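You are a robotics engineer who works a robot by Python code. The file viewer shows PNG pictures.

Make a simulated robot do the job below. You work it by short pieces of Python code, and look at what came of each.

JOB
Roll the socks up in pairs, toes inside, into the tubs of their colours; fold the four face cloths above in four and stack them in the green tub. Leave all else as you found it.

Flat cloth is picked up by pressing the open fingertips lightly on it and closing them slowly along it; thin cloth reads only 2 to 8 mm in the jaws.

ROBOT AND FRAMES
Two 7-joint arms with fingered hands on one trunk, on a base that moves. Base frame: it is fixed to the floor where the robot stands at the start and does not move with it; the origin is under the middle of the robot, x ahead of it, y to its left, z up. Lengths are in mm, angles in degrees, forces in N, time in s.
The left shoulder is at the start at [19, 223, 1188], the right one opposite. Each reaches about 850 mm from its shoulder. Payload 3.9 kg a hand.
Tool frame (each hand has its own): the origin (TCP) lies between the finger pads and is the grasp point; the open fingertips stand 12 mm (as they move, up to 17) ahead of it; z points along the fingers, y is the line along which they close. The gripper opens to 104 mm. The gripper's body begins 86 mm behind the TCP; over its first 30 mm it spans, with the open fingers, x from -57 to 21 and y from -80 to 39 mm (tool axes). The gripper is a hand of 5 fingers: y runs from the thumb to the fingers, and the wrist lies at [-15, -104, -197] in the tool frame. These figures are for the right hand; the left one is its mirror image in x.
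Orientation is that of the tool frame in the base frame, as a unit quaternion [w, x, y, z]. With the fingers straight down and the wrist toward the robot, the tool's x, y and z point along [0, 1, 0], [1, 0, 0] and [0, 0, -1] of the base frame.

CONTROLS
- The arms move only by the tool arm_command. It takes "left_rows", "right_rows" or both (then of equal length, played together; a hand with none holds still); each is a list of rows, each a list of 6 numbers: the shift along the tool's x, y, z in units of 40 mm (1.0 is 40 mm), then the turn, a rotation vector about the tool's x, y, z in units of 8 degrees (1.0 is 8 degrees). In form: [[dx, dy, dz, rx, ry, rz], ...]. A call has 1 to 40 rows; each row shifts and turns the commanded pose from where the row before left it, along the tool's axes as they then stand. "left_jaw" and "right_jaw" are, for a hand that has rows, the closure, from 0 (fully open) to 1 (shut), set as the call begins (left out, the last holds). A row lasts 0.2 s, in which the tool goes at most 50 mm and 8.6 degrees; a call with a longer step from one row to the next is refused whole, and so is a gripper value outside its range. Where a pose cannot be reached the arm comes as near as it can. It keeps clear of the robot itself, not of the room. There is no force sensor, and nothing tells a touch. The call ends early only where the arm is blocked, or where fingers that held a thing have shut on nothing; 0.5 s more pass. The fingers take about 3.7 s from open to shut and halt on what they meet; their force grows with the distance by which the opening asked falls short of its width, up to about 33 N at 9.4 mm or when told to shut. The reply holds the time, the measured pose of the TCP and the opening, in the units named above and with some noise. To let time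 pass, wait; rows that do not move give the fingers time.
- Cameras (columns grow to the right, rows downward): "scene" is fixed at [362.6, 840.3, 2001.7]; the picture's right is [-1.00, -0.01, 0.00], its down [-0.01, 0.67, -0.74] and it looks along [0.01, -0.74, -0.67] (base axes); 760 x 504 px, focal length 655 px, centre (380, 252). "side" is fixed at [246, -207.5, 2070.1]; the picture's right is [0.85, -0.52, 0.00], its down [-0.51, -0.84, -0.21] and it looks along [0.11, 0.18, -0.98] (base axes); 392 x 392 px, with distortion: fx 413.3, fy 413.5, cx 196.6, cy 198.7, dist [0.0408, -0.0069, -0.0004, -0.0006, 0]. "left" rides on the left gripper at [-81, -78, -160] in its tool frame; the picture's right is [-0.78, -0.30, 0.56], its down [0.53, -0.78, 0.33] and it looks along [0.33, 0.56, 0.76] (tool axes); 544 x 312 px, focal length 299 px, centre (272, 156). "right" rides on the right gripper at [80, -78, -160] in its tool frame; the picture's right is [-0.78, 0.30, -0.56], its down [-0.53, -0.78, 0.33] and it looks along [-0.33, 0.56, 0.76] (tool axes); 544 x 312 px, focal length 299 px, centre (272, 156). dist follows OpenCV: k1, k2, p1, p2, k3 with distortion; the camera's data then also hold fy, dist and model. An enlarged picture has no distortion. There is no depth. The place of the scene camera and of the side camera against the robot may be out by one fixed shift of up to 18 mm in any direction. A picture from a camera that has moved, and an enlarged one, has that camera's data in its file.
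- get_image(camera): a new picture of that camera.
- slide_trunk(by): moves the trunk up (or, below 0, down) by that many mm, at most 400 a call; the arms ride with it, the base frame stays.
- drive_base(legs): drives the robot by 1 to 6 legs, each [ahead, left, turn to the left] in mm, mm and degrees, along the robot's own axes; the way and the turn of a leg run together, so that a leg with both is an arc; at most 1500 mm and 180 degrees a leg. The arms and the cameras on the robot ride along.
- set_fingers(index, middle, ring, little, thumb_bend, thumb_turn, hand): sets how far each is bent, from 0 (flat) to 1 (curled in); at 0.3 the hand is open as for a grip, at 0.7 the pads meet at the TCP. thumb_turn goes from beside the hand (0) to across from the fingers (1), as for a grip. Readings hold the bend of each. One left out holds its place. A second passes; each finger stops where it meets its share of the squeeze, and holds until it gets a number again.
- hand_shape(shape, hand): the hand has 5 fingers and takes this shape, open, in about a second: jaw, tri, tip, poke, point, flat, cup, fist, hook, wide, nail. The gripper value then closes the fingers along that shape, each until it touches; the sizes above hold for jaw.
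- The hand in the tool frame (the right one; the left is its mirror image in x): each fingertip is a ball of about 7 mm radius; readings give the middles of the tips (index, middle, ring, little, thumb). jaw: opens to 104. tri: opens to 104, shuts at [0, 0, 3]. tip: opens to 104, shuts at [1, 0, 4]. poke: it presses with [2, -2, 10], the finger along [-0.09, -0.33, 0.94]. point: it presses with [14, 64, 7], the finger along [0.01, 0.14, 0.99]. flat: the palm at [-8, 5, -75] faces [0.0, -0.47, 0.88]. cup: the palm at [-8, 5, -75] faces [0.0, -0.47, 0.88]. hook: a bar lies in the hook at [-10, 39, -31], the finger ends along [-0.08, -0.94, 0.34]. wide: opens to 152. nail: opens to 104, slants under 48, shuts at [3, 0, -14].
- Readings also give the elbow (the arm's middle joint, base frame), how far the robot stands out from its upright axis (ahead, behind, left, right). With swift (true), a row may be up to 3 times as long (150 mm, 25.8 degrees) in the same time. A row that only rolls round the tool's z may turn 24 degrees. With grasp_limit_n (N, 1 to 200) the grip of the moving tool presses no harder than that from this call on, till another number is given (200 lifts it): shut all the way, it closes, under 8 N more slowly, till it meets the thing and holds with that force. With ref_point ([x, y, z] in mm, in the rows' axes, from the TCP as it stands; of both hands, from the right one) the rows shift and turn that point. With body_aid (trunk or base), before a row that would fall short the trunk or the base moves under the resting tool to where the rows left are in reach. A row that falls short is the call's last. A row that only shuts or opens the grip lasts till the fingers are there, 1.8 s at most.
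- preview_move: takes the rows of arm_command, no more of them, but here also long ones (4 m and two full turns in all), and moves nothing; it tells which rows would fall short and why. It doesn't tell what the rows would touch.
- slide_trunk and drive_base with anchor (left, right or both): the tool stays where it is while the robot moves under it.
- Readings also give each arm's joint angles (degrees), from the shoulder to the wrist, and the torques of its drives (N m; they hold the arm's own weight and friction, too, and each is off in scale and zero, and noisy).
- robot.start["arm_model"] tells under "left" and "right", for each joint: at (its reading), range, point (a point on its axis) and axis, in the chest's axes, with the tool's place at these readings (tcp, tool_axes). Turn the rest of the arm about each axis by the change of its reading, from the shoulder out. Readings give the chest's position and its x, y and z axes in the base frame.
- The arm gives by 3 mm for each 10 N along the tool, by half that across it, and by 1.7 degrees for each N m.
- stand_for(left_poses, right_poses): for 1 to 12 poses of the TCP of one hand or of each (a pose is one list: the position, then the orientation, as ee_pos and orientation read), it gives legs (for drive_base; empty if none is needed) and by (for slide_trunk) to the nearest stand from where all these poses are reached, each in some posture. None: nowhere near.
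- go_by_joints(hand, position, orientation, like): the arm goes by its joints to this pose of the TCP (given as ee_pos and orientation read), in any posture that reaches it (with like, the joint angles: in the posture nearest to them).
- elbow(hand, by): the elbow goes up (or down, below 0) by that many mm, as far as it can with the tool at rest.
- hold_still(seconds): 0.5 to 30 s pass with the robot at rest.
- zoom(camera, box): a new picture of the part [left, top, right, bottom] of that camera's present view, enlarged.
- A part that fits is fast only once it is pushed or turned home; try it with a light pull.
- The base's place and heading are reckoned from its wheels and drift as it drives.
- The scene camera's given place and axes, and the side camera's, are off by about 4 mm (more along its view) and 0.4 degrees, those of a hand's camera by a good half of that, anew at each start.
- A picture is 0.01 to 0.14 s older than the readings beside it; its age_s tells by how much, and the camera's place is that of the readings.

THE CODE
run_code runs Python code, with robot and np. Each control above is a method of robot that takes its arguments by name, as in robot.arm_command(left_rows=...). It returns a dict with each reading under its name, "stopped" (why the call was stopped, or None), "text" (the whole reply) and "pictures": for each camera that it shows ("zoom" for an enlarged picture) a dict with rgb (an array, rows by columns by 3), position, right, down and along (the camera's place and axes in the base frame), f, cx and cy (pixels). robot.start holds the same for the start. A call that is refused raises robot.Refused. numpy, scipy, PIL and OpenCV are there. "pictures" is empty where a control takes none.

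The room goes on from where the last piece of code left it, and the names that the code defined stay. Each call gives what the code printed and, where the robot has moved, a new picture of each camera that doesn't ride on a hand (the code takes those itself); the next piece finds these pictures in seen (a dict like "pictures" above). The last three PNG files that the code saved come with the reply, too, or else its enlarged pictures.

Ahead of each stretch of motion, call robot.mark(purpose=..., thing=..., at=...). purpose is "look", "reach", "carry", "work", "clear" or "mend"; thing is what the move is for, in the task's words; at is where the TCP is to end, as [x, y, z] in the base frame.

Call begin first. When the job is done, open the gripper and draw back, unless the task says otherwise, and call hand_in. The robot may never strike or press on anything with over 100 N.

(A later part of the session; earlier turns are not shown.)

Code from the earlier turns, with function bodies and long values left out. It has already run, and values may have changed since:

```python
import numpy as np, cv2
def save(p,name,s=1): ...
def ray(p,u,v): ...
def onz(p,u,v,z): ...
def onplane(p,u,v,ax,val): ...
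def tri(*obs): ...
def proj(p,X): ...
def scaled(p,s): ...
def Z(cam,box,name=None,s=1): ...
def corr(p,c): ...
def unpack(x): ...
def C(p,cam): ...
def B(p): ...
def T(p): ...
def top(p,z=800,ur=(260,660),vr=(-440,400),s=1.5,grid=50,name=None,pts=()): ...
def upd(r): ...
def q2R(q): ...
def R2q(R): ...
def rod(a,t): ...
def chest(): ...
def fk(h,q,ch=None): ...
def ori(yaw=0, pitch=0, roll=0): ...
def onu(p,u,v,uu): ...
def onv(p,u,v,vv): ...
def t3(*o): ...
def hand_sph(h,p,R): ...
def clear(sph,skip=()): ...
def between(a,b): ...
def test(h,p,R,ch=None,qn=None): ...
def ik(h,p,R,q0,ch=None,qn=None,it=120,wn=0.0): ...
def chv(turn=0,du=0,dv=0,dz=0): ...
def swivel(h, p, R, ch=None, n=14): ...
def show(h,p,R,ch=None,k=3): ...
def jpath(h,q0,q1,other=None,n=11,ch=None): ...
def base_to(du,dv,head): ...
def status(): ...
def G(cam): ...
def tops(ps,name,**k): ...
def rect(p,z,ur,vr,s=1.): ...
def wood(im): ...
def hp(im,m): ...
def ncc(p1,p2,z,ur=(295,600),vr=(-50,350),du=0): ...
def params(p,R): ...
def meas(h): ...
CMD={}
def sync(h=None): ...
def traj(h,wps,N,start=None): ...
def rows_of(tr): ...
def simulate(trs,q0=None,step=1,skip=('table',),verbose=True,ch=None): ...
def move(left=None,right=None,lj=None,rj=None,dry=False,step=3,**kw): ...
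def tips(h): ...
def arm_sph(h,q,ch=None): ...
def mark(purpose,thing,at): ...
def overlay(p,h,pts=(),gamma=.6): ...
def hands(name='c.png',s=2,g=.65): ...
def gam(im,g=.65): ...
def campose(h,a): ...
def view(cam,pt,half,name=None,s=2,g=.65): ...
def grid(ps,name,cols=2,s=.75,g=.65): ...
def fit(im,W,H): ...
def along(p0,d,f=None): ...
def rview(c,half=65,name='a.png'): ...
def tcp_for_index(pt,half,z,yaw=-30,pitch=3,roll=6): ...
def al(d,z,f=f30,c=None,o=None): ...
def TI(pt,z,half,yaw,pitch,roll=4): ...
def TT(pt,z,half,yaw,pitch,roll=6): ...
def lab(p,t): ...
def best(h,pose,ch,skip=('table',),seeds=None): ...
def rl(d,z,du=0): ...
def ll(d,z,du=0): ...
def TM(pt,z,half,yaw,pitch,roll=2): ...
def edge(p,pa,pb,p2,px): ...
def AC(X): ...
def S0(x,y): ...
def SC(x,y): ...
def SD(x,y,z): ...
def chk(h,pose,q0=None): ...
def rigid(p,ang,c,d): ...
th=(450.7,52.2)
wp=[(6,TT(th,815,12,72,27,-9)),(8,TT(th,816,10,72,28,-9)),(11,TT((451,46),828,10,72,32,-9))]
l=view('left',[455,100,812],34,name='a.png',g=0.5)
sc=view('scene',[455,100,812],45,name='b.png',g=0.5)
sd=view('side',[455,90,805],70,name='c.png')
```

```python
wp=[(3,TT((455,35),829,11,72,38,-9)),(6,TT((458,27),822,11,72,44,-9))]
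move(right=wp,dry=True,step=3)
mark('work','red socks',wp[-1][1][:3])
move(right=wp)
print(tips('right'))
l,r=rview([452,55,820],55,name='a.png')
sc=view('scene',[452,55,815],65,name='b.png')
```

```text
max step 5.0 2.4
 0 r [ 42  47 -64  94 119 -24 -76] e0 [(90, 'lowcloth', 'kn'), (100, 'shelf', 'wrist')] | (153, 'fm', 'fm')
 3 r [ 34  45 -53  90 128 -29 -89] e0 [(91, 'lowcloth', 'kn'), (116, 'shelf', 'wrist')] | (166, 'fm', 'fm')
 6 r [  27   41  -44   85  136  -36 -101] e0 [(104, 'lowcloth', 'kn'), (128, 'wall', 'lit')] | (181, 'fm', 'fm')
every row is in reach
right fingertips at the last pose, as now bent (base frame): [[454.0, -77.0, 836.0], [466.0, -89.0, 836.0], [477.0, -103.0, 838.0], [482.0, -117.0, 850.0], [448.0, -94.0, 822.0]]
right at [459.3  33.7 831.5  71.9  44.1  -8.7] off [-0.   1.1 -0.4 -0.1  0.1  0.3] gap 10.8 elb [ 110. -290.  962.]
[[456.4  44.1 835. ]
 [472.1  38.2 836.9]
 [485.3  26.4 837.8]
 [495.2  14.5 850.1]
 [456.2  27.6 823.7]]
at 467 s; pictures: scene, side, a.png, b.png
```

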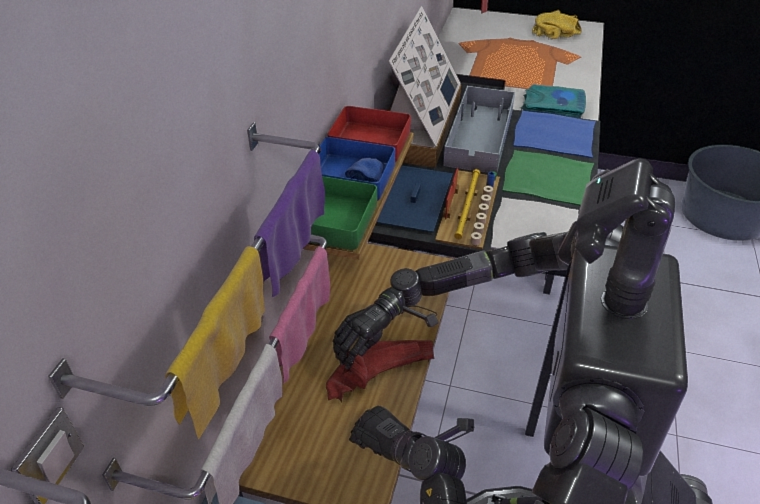

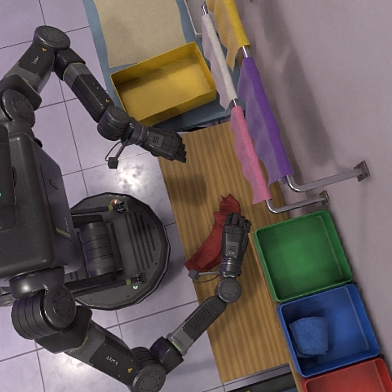

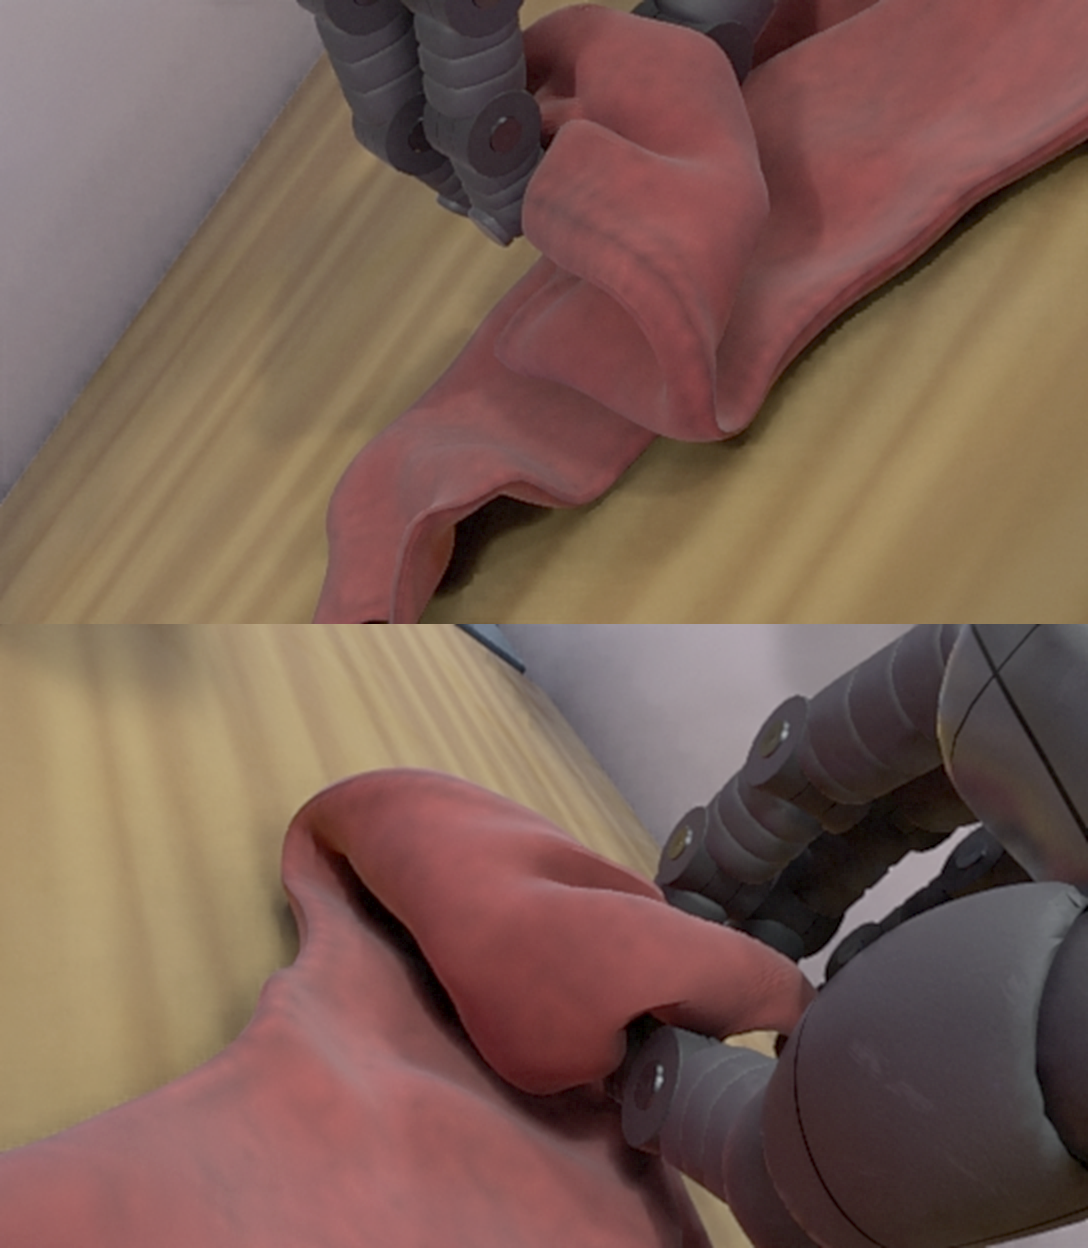

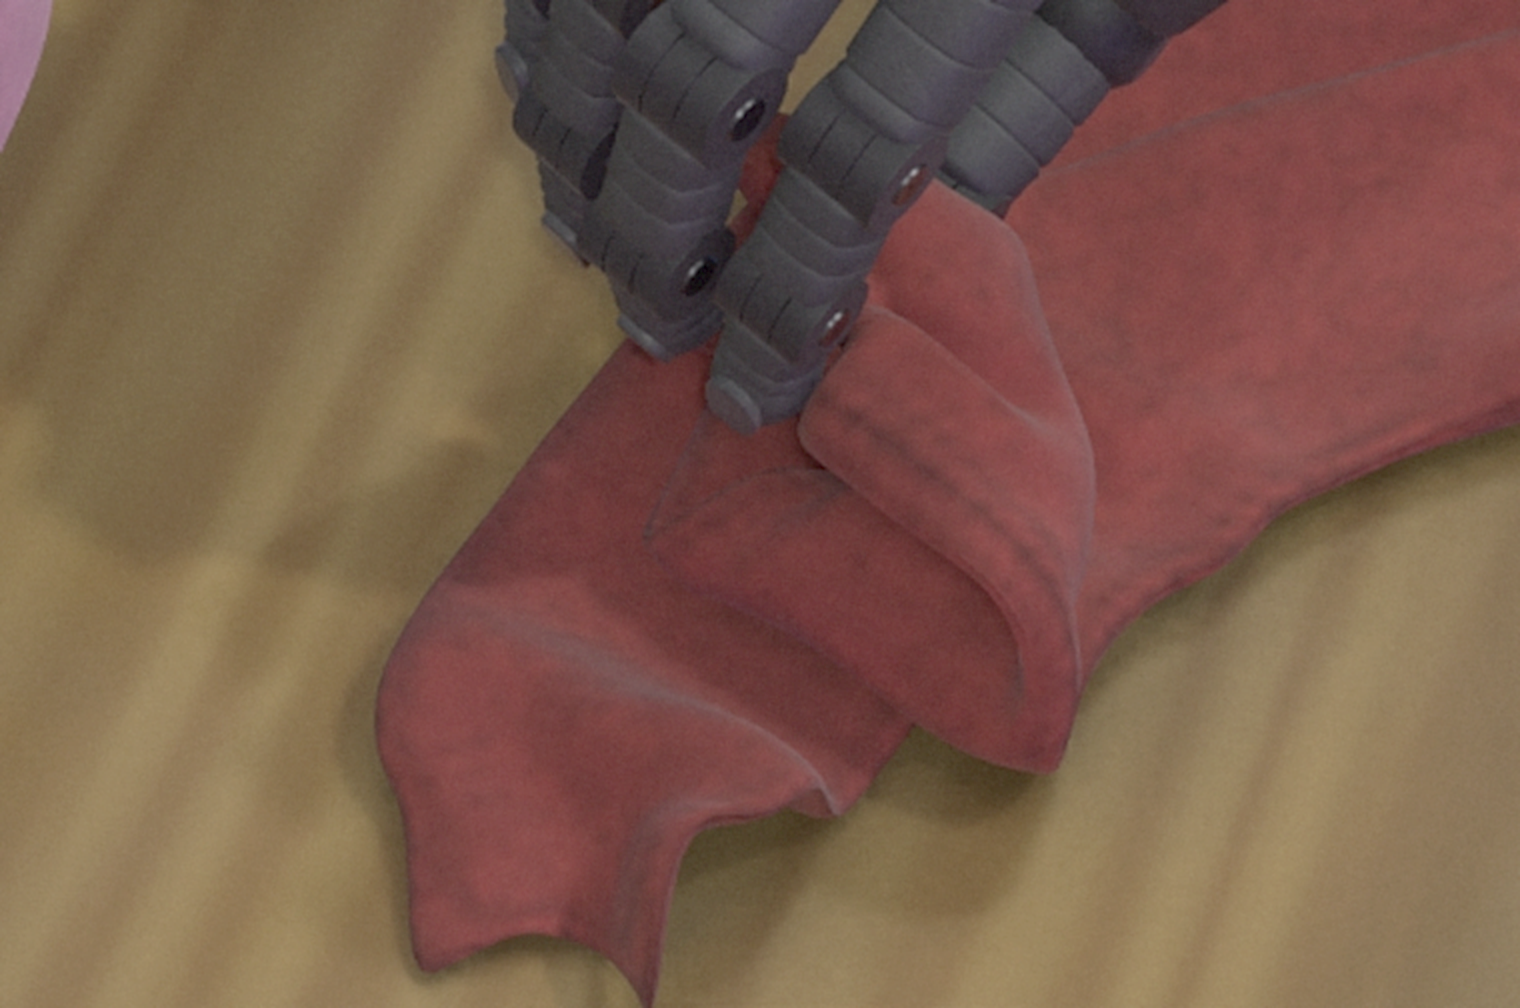

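```python
c=CMD['right'].copy()
P1=c+[0,0,0.5,0,0,0];P2=c+[-4,-14,0,0,-6,0];P3=c+[-8,-30,-2,0,-14,0]
wp=[(2,P1),(5,P2),(8,P3)]
move(right=wp,dry=True,step=4)
mark('clear','red socks',P3[:3])
move(right=wp,rj=0.78,grasp_limit_n=200)
print(tips('right'))
l,r=rview([452,50,820],55,name='a.png')
sc=view('scene',[452,55,815],65,name='b.png')
```

```text
max step 6.9 3.3
 0 r [  27   41  -44   85  135  -37 -100] e0 [(104, 'lowcloth', 'kn'), (128, 'wall', 'lit')] | (181, 'fm', 'fm')
 4 r [ 29  43 -47  87 132 -35 -96] e0 [(102, 'lowcloth', 'kn'), (129, 'wall', 'lit')] | (184, 'fm', 'fm')
 8 r [ 38  50 -58  92 122 -30 -81] e0 [(99, 'shelf', 'wrist'), (102, 'lowcloth', 'kn')] | (196, 'fm', 'fm')
every row is in reach
right fingertips at the last pose, as now bent (base frame): [[438.0, -104.0, 831.0], [451.0, -115.0, 833.0], [461.0, -129.0, 835.0], [469.0, -140.0, 849.0], [432.0, -122.0, 823.0]]
right at [451.6   3.5 828.5  72.   30.2  -9. ] off [ 0.3  0.9 -1.4  0.   0.2 -0. ] gap 21.1 elb [ 128. -329. 1016.]
[[452.6  22.5 833.5]
 [467.3  15.2 835. ]
 [482.4   9.1 841.6]
 [491.5  -0.  855.4]
 [447.7 -11.3 815.6]]
at 470 s; pictures: scene, side, a.png, b.png
```

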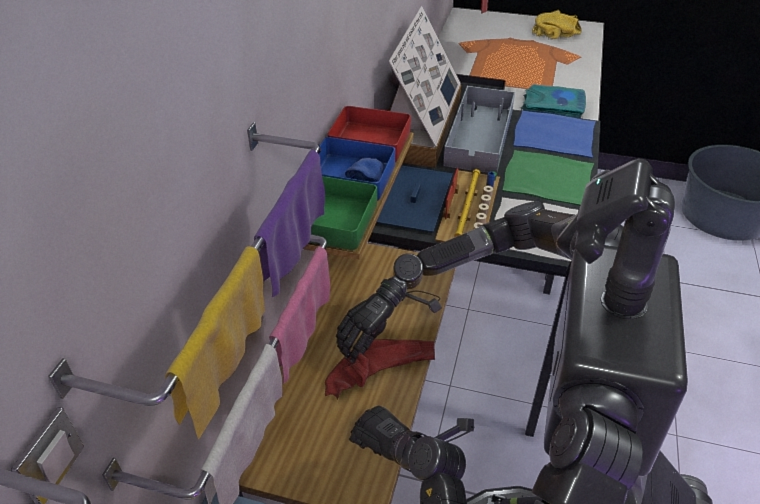

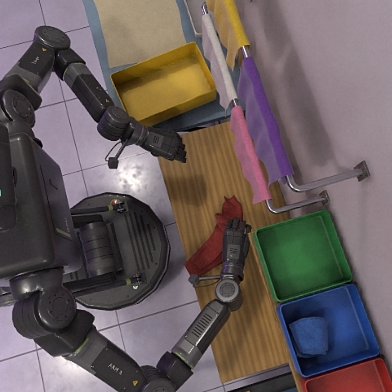

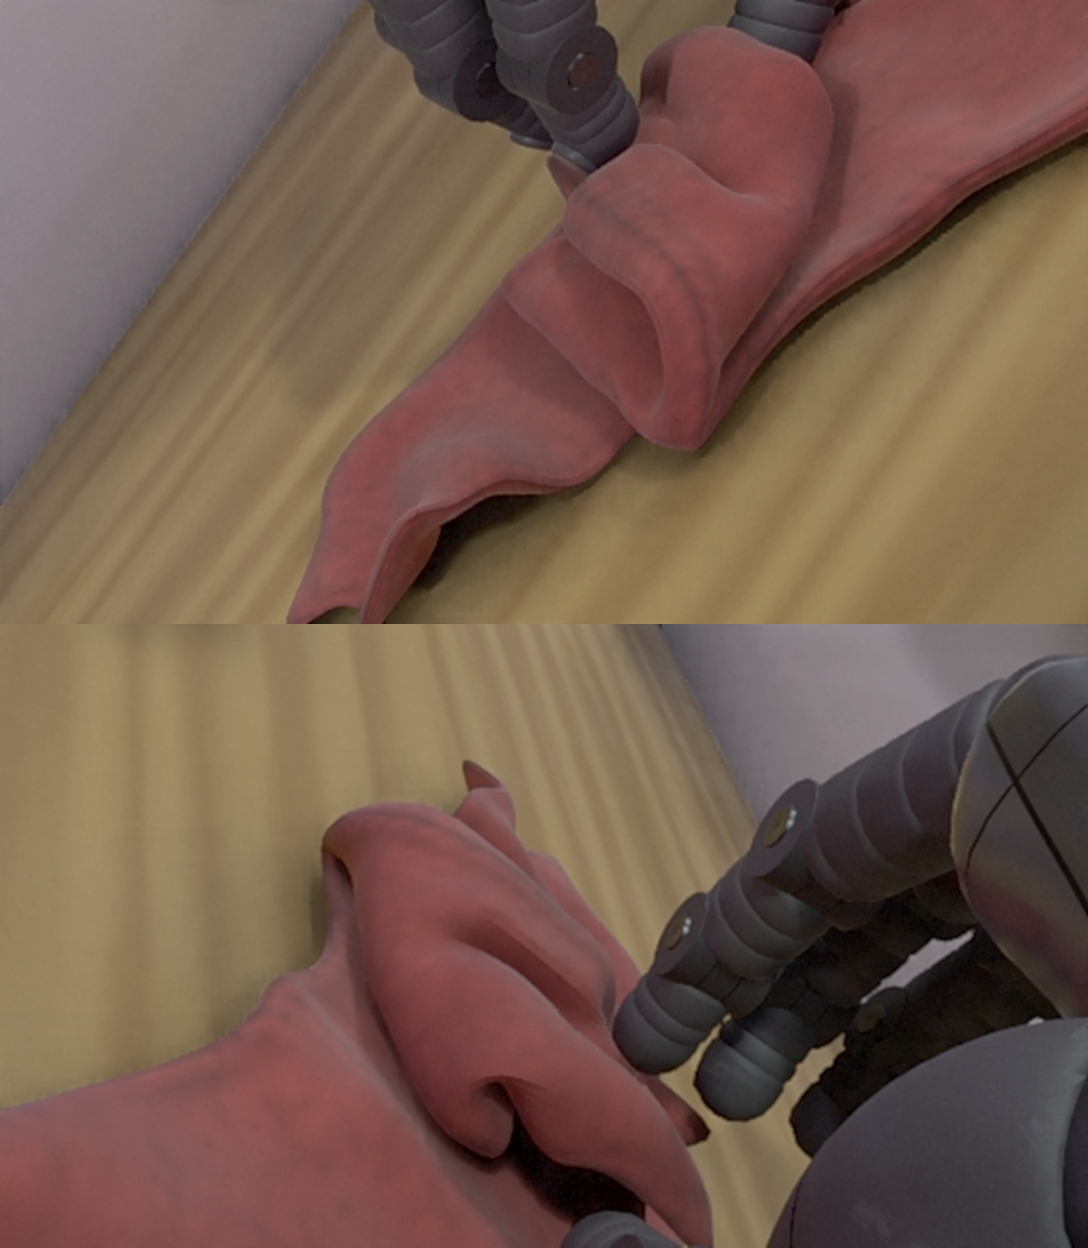

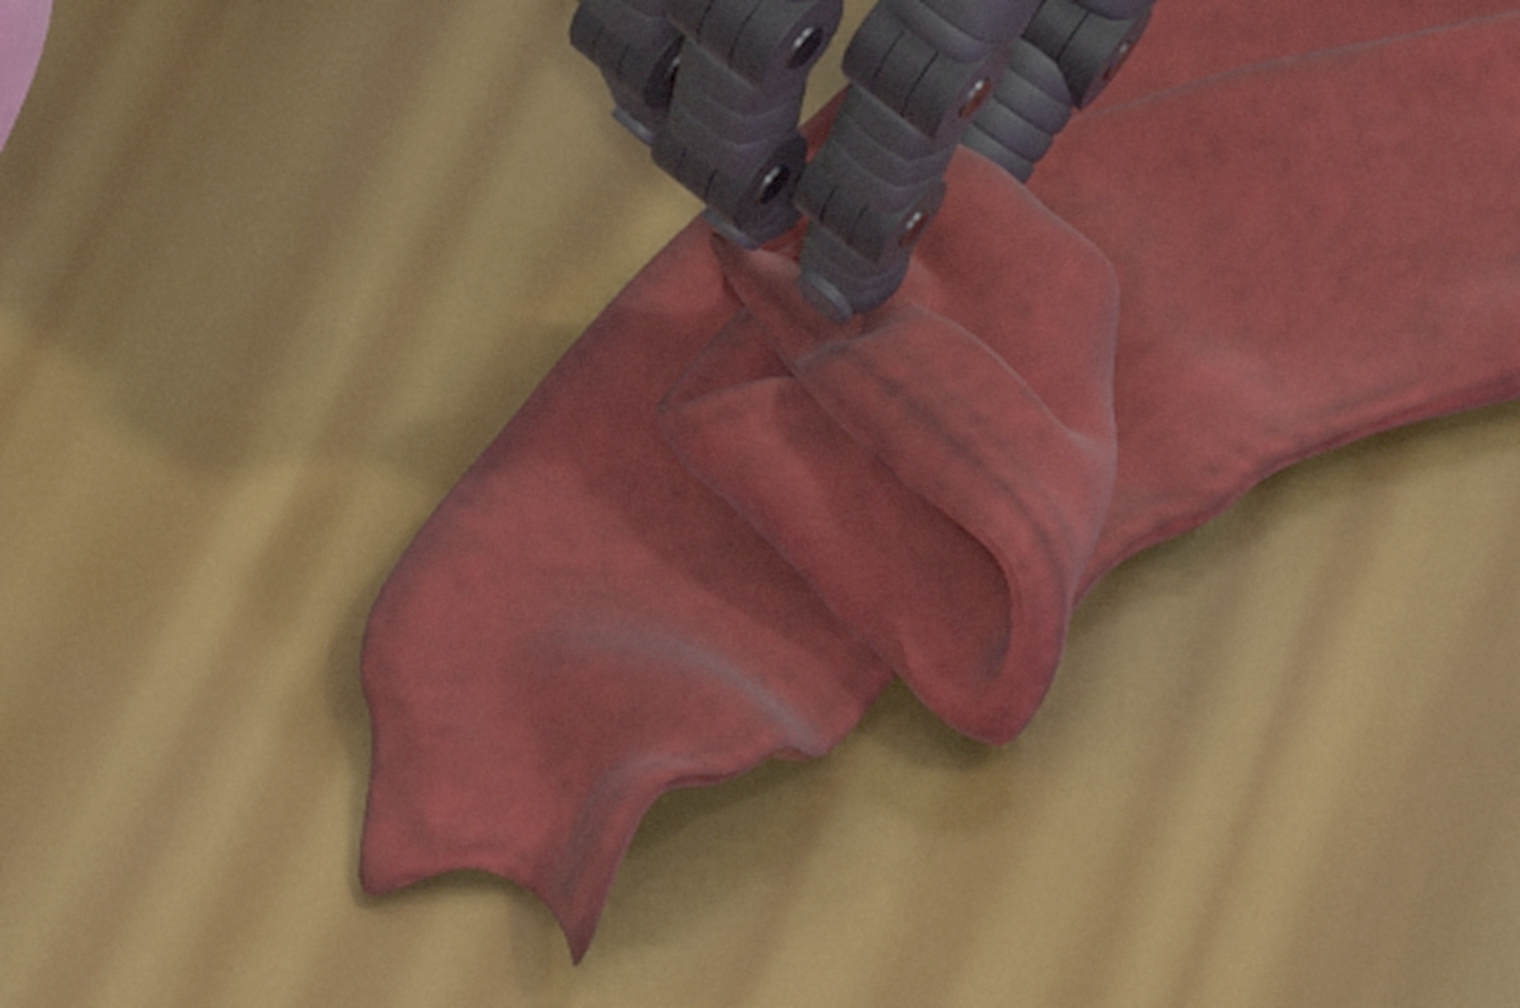

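```python
l=view('left',[455,85,812],45,name='a.png',g=0.5)
sd=view('side',[455,70,805],80,name='c.png')
sc=view('scene',[452,55,815],65)
tops([sd,sc],'b.png',z=806,ur=(380,520),vr=(-40,150),s=5,grid=20)
```

```text
at 470 s; pictures: a.png, c.png, b.png
```

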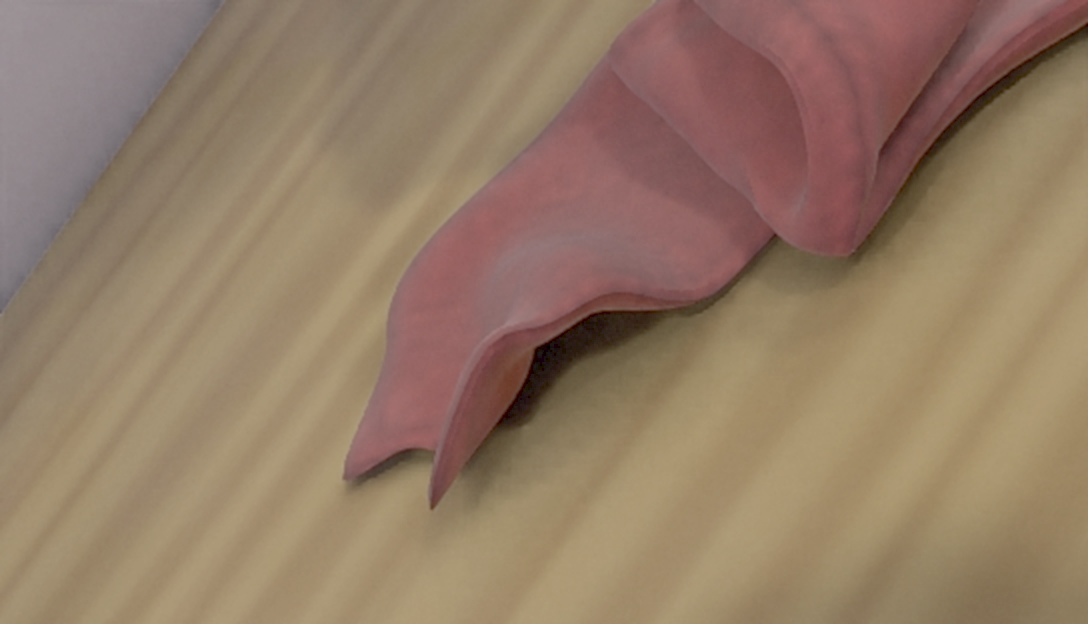

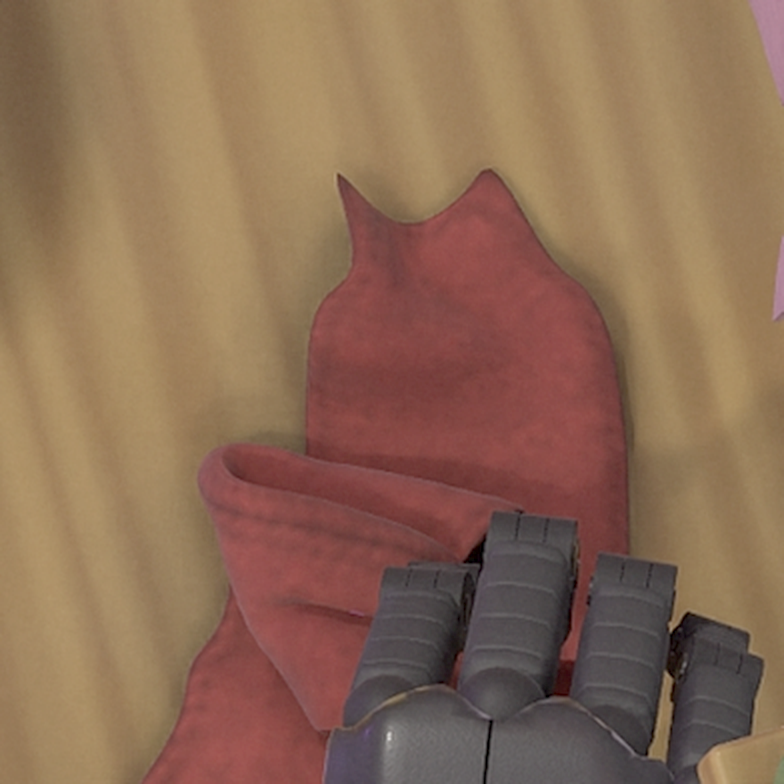

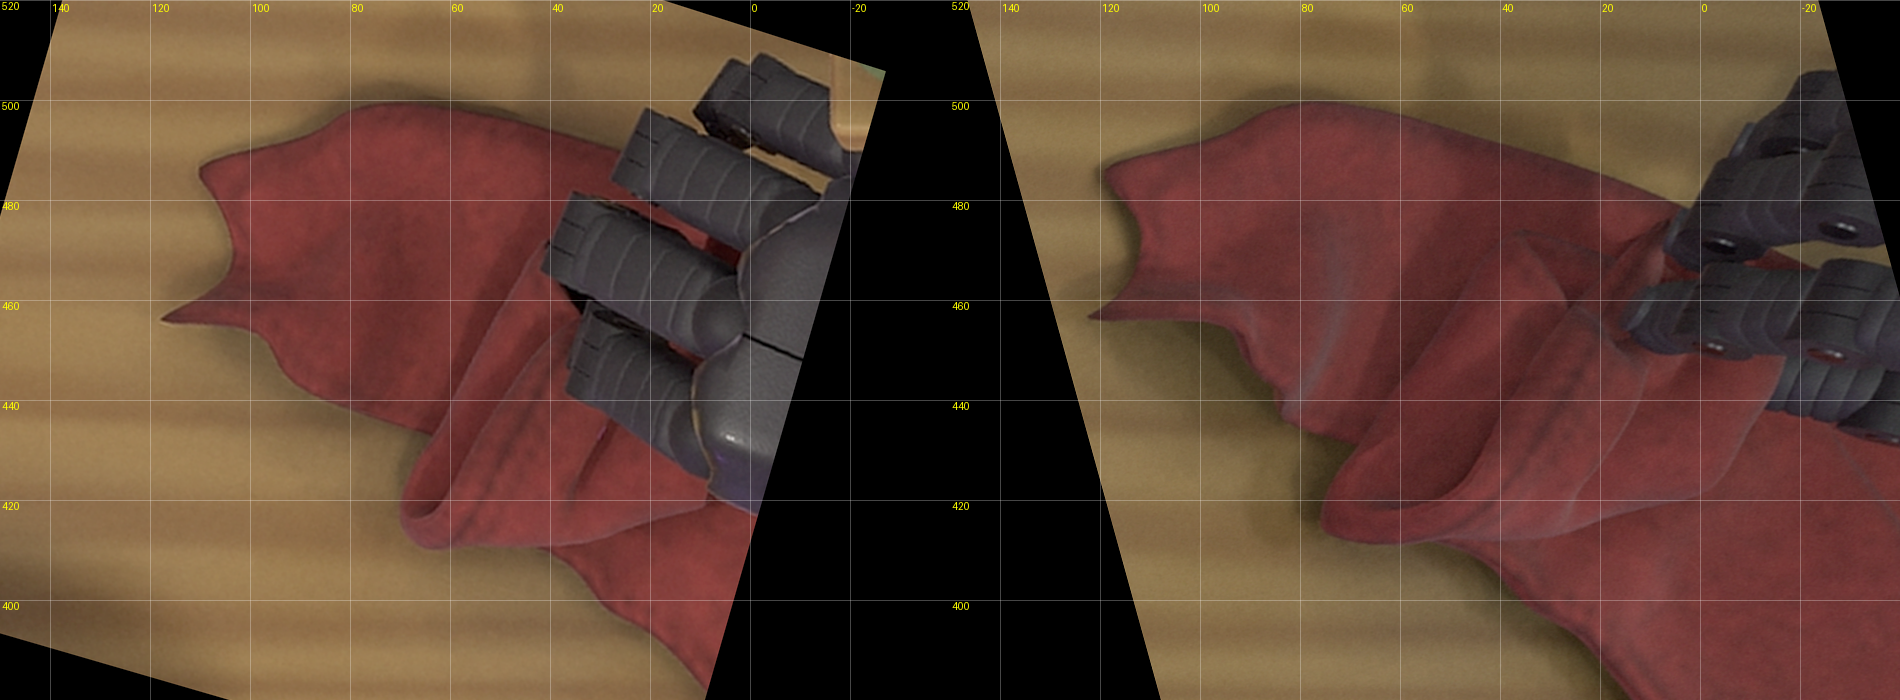

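```python
th=(464,76)
PA=TT(th,813.5,22,71,-2,-9);print(np.round(PA,1))
wp=[(2,[448,-3,842,72,30,-9]),(5,[455,35,862,71,27,-10]),(8,[468,88,848,70,18,-10]),(11,TT(th,820,22,71,4,-9)),(13,PA)]
move(right=wp,dry=True,step=1)
```

```text
[470.7  97.1 815.9  71.   -2.   -9. ]
max step 22.4 5.2
 0 r [ 39  51 -59  92 122 -30 -81] e0 [(99, 'shelf', 'wrist'), (102, 'lowcloth', 'kn')] | (196, 'fm', 'fm')
 1 r [ 39  51 -59  93 123 -30 -81] e0 [(96, 'shelf', 'wrist'), (99, 'lowcloth', 'kn')] | (196, 'fm', 'fm')
 2 r [ 39  52 -59  94 123 -30 -80] e0 [(91, 'shelf', 'wrist'), (93, 'lowcloth', 'kn')] | (196, 'fm', 'fm')
 3 r [ 42  53 -61  96 120 -28 -76] e0 [(83, 'lowcloth', 'kn'), (83, 'shelf', 'wrist')] | (189, 'fm', 'fm')
 4 r [ 46  52 -66  98 114 -25 -68] e0 [(69, 'lowcloth', 'kn'), (73, 'shelf', 'wrist')] | (174, 'fm', 'fm')
 5 r [ 51  51 -72  99 107 -22 -58] e0 [(62, 'lowcloth', 'kn'), (65, 'shelf', 'wrist')] | (159, 'fm', 'fm')
 6 r [ 57  49 -78  99  98 -20 -46] e0 [(56, 'lowcloth', 'palm'), (59, 'shelf', 'wrist')] | (145, 'fm', 'fm')
 7 r [ 62  45 -84  98  85 -20 -31] e0 [(51, 'shelf', 'wrist'), (52, 'lowcloth', 'palm')] | (132, 'fm', 'fm')
 8 r [ 65  42 -86  97  77 -23 -22] e0 [(44, 'shelf', 'wrist'), (48, 'lowcloth', 'heel')] | (124, 'fm', 'kn')
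 9 r [ 66  39 -87  95  74 -27 -19] e0 [(36, 'shelf', 'wrist'), (44, 'lowcloth', 'flange')] | (120, 'fm', 'kn')
10 r [ 68  36 -89  93  73 -32 -17] e0 [(31, 'shelf', 'wrist'), (37, 'lowcloth', 'flange')] | (118, 'fm', 'kn')
11 r [ 70  34 -90  91  73 -37 -16] e0 [(31, 'shelf', 'wrist'), (33, 'lowcloth', 'wrist')] | (117, 'fm', 'kn')
12 r [ 71  32 -91  89  72 -40 -14] e0 [(27, 'lowcloth', 'wrist'), (29, 'shelf', 'fore')] | (118, 'fm', 'kn')
13 r [ 71  30 -91  89  71 -42 -14] e0 [(24, 'lowcloth', 'wrist'), (28, 'shelf', 'fore')] | (118, 'fm', 'kn')
every row is in reach
right fingertips at the last pose, as now bent (base frame): [[486.0, -12.0, 810.0], [500.0, -21.0, 812.0], [514.0, -30.0, 818.0], [525.0, -34.0, 833.0], [470.0, -46.0, 813.0]]
at 470 s; pictures: scene, side
```

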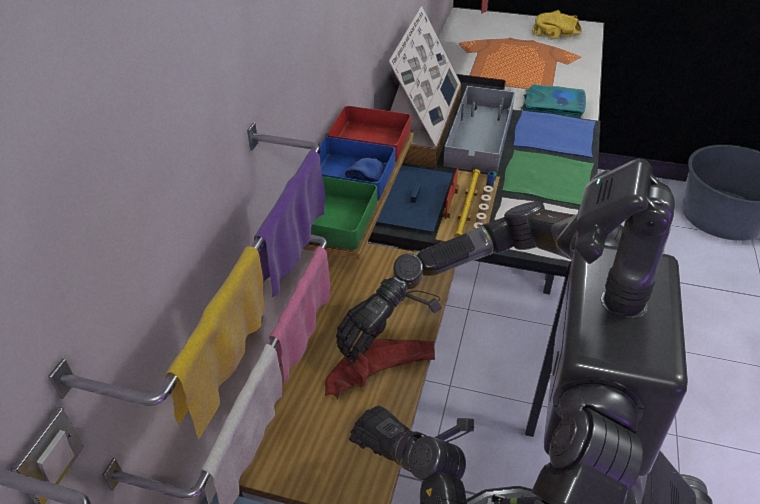

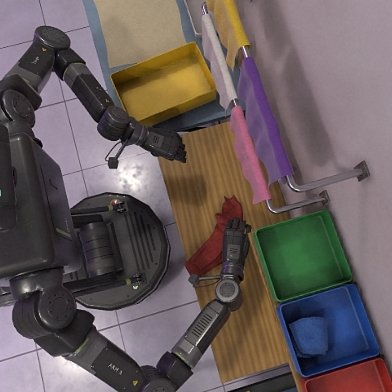

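```python
th=(464,75)
PA=TT(th,813.5,22,71,-2,-9)
wp=[(3,[447,-4,854,72,30,-9]),(6,[456,40,864,71,26,-10]),(9,[468,89,848,70,17,-10]),(12,TT(th,820,22,71,3,-9)),(14,PA)]
mark('reach','red socks',PA[:3])
move(right=wp,rj=0.71)
print(tips('right'))
l,r=rview([465,90,812],42,name='a.png')
sc=view('scene',[455,70,815],65,name='b.png')
```

```text
right at [471.   97.3 814.8  71.1  -2.1  -9.3] off [ 0.3  1.3 -1.1  0.1 -0.1 -0.3] gap 28.3 elb [ 258. -236. 1079.]
[[472.7 119.8 809.2]
 [489.2 114.  812.1]
 [504.2 109.6 817.6]
 [516.6 108.2 832.6]
 [464.8  75.8 812.2]]
at 473 s; pictures: scene, side, a.png, b.png
```

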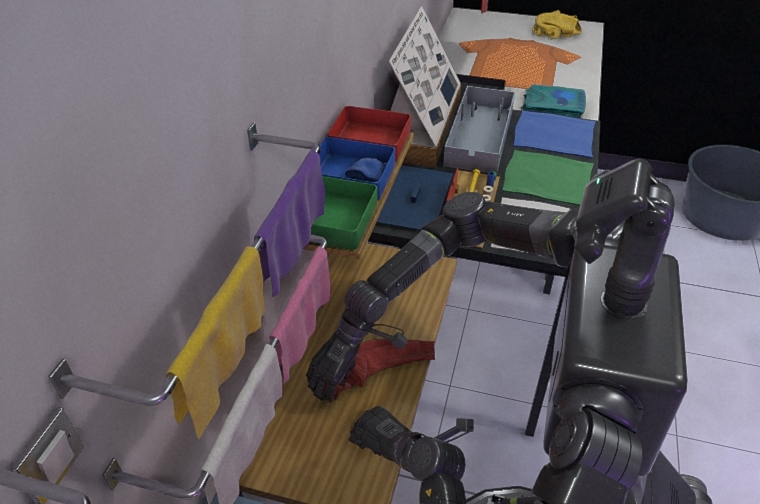

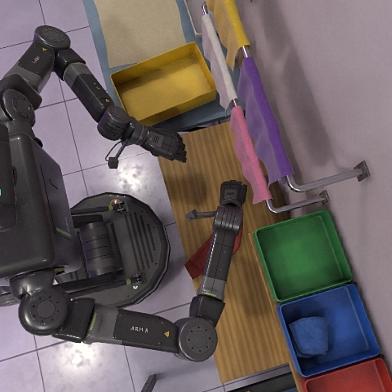

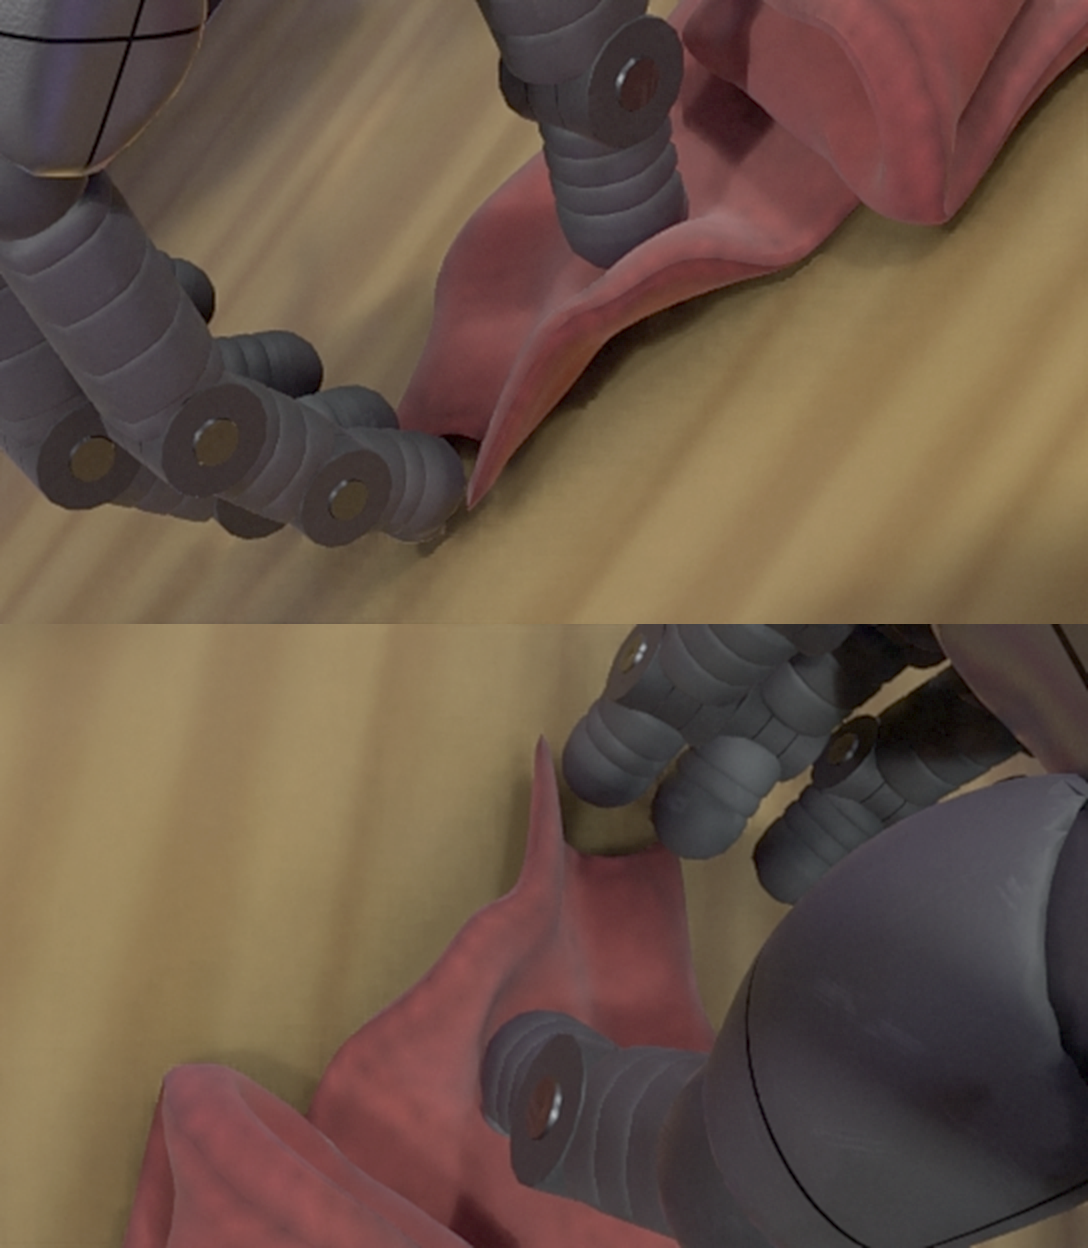

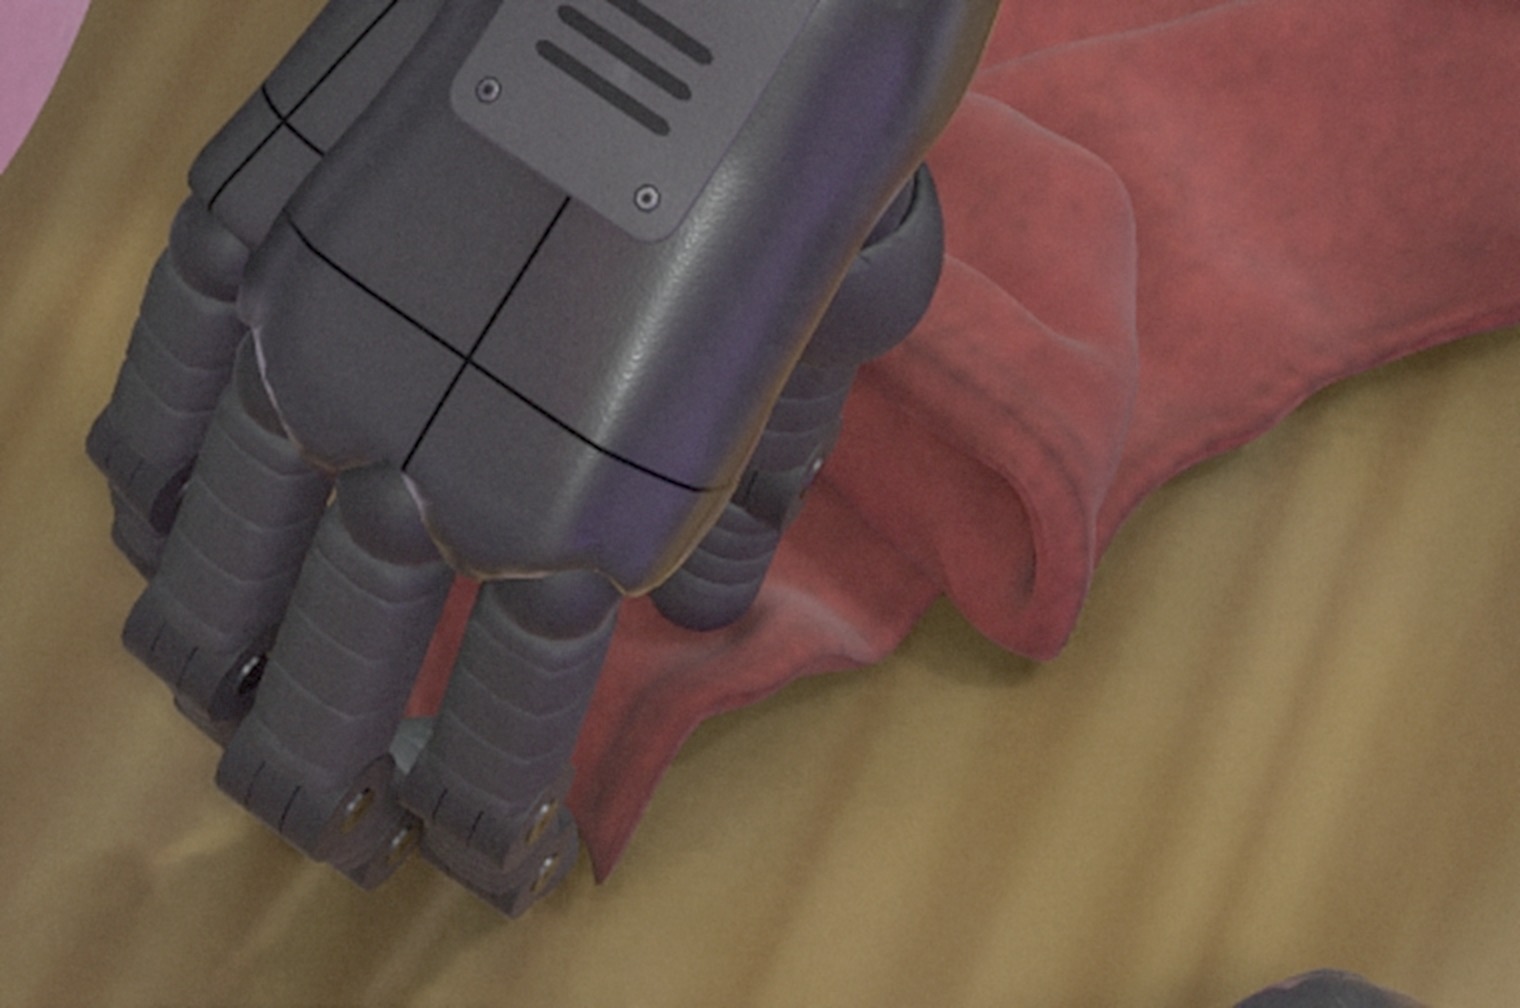

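```python
th=(464,74.5)
wp=[(1,TT(th,811.6,21.5,71,-2.4,-8.5)),(2,TT(th,811.2,20,71,-2.6,-8.5)),(9,TT(th,810.8,8.5,71,-3,-8.5)),(11,TT(th,811.5,8,71,-1,-8.5))]
mark('work','red socks',wp[-1][1][:3])
move(right=wp,rj=1.0,grasp_limit_n=6)
print(tips('right'))
l,r=rview([465,85,815],40,name='a.png')
sc=view('scene',[455,70,815],65,name='b.png')
```

```text
right at [466.5  83.9 814.1  71.   -1.   -8.6] off [ 0.3  1.6 -0.4  0.   0.  -0.1] gap 0.0 elb [ 249. -250. 1078.]
[[462.   85.5 809.7]
 [477.7  82.2 811.7]
 [492.7  75.4 818.1]
 [504.8  72.2 833.5]
 [466.5  77.3 810.6]]
at 476 s; pictures: scene, side, a.png, b.png
```

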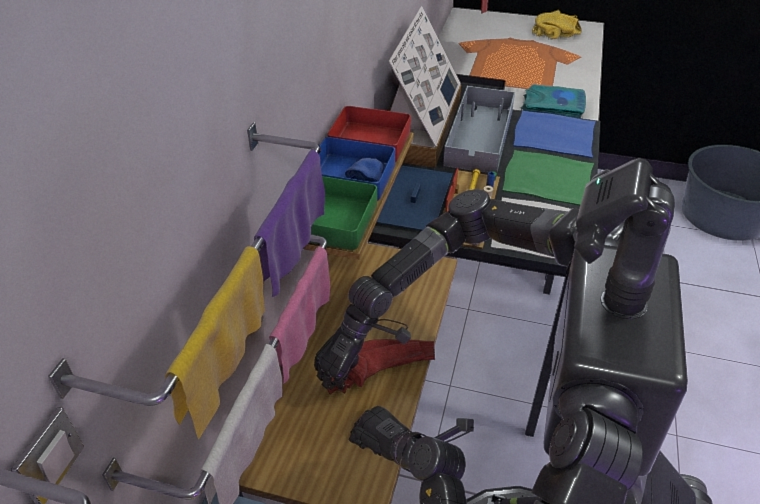

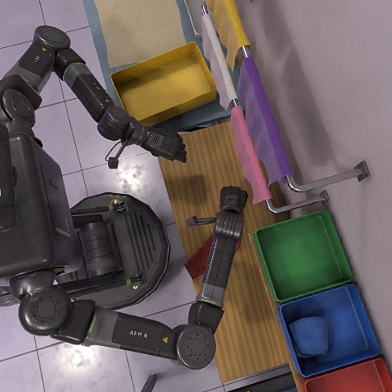

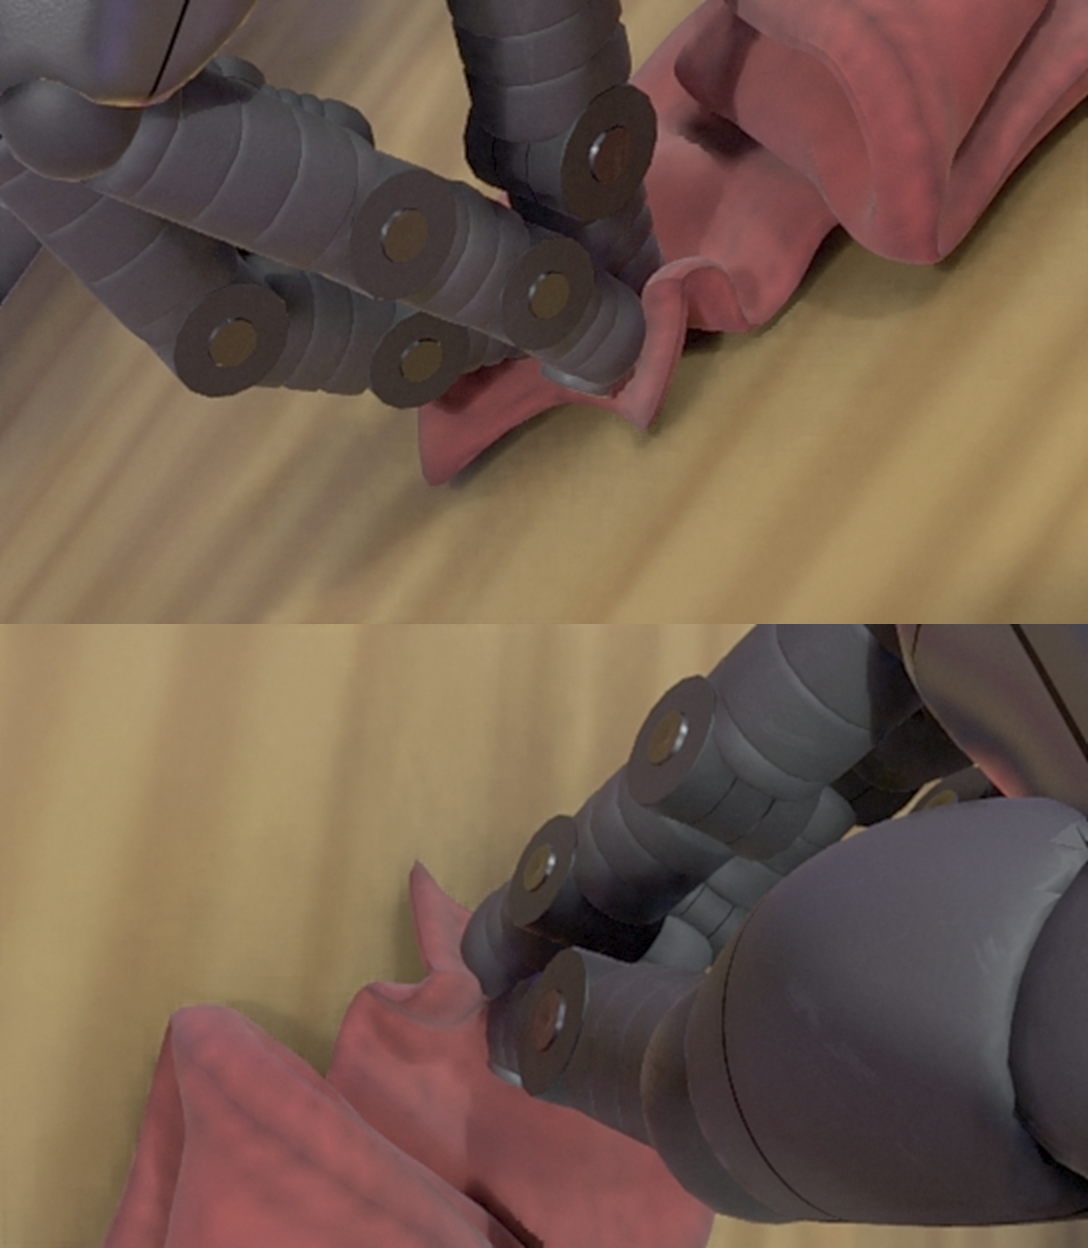

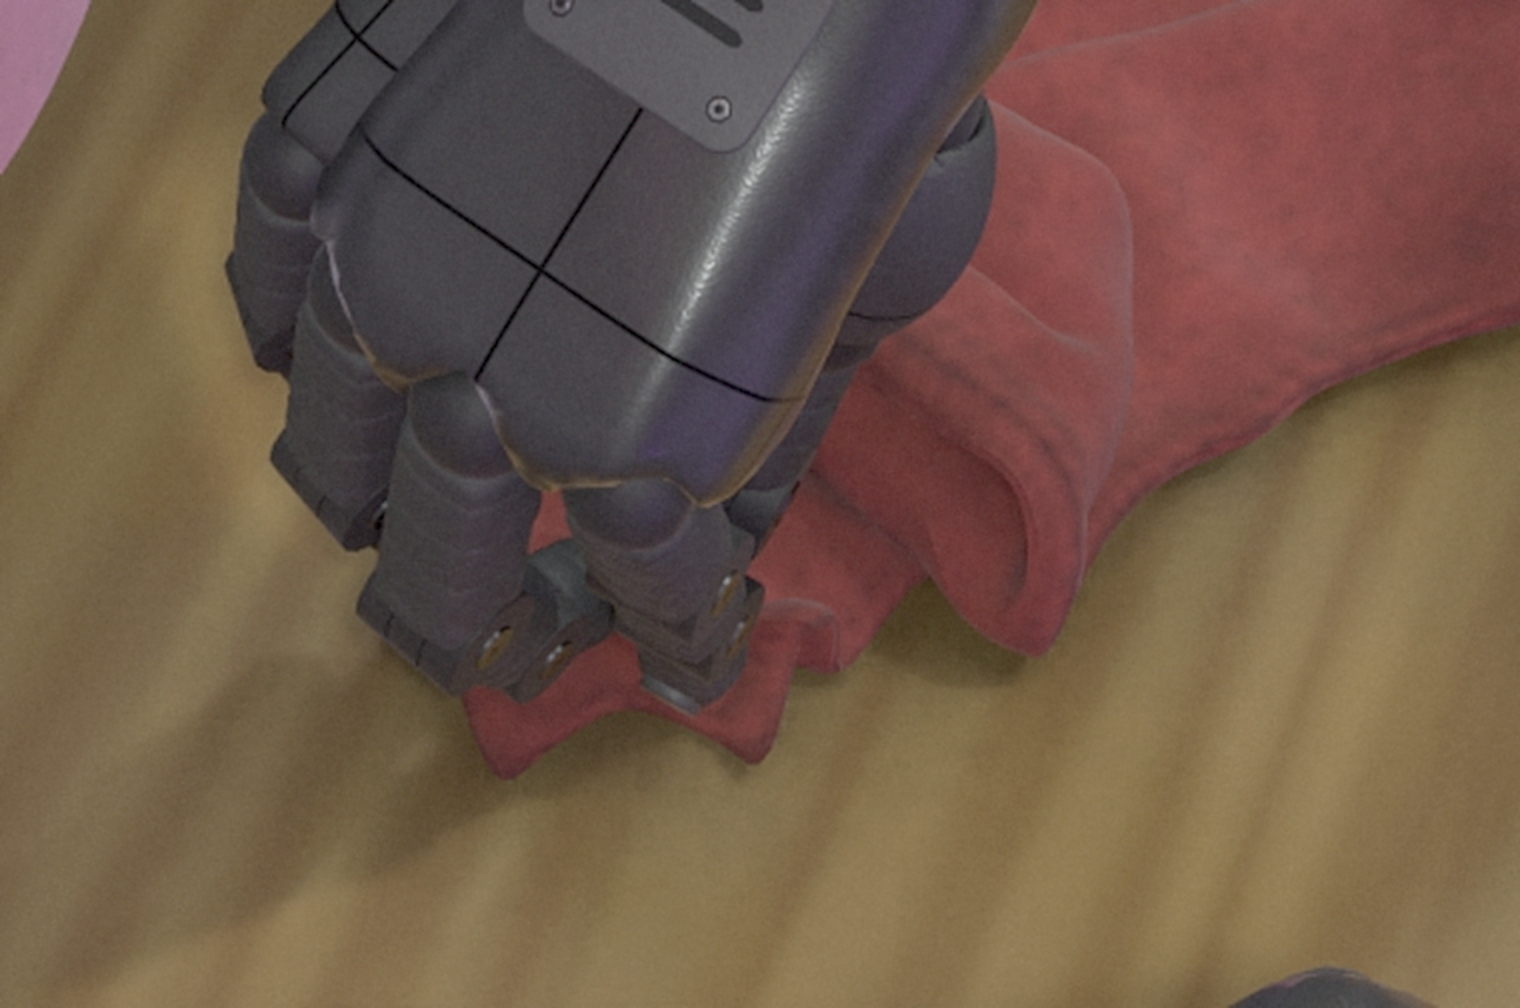

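```python
wp=[(3,TT((463,72),826,7.5,70,12,-9)),(6,TT((458,58),842,7.5,68,24,-9)),(8,TT((452,42),849,7.5,66,30,-9))]
move(right=wp,dry=True,step=2)
mark('work','red socks',wp[-1][1][:3])
move(right=wp)
print(tips('right'))
l,r=rview([452,50,825],50,name='a.png')
sc=view('scene',[452,50,815],65,name='b.png')
```

```text
max step 11.6 5.4
 0 r [ 69  33 -89  90  72 -42 -16] e0 [(30, 'lowcloth', 'wrist'), (31, 'shelf', 'wrist')] | (127, 'fm', 'kn')
 2 r [ 66  38 -87  93  73 -34 -19] e0 [(34, 'shelf', 'wrist'), (43, 'lowcloth', 'flange')] | (129, 'fm', 'kn')
 4 r [ 62  43 -84  96  78 -25 -25] e0 [(50, 'shelf', 'wrist'), (56, 'lowcloth', 'heel')] | (135, 'fm', 'kn')
 6 r [ 58  47 -82  99  89 -17 -35] e0 [(64, 'lowcloth', 'palm'), (67, 'shelf', 'wrist')] | (142, 'fm', 'fm')
 8 r [ 51  51 -75 101 103 -13 -52] e0 [(71, 'lowcloth', 'kn'), (87, 'shelf', 'wrist')] | (153, 'fm', 'fm')
every row is in reach
right fingertips at the last pose, as now bent (base frame): [[447.0, -69.0, 851.0], [461.0, -79.0, 854.0], [470.0, -93.0, 859.0], [477.0, -106.0, 873.0], [450.0, -78.0, 849.0]]
right at [453.2  47.7 854.8  66.3  29.9  -9.1] off [-0.4  1.  -0.7  0.3 -0.1 -0.1] gap 0.0 elb [ 159. -330. 1050.]
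[[449.6  53.2 851.5]
 [465.4  46.8 853.5]
 [479.   36.7 860.4]
 [488.5  26.7 874.5]
 [453.7  42.6 849.5]]
at 479 s; pictures: scene, side, a.png, b.png
```

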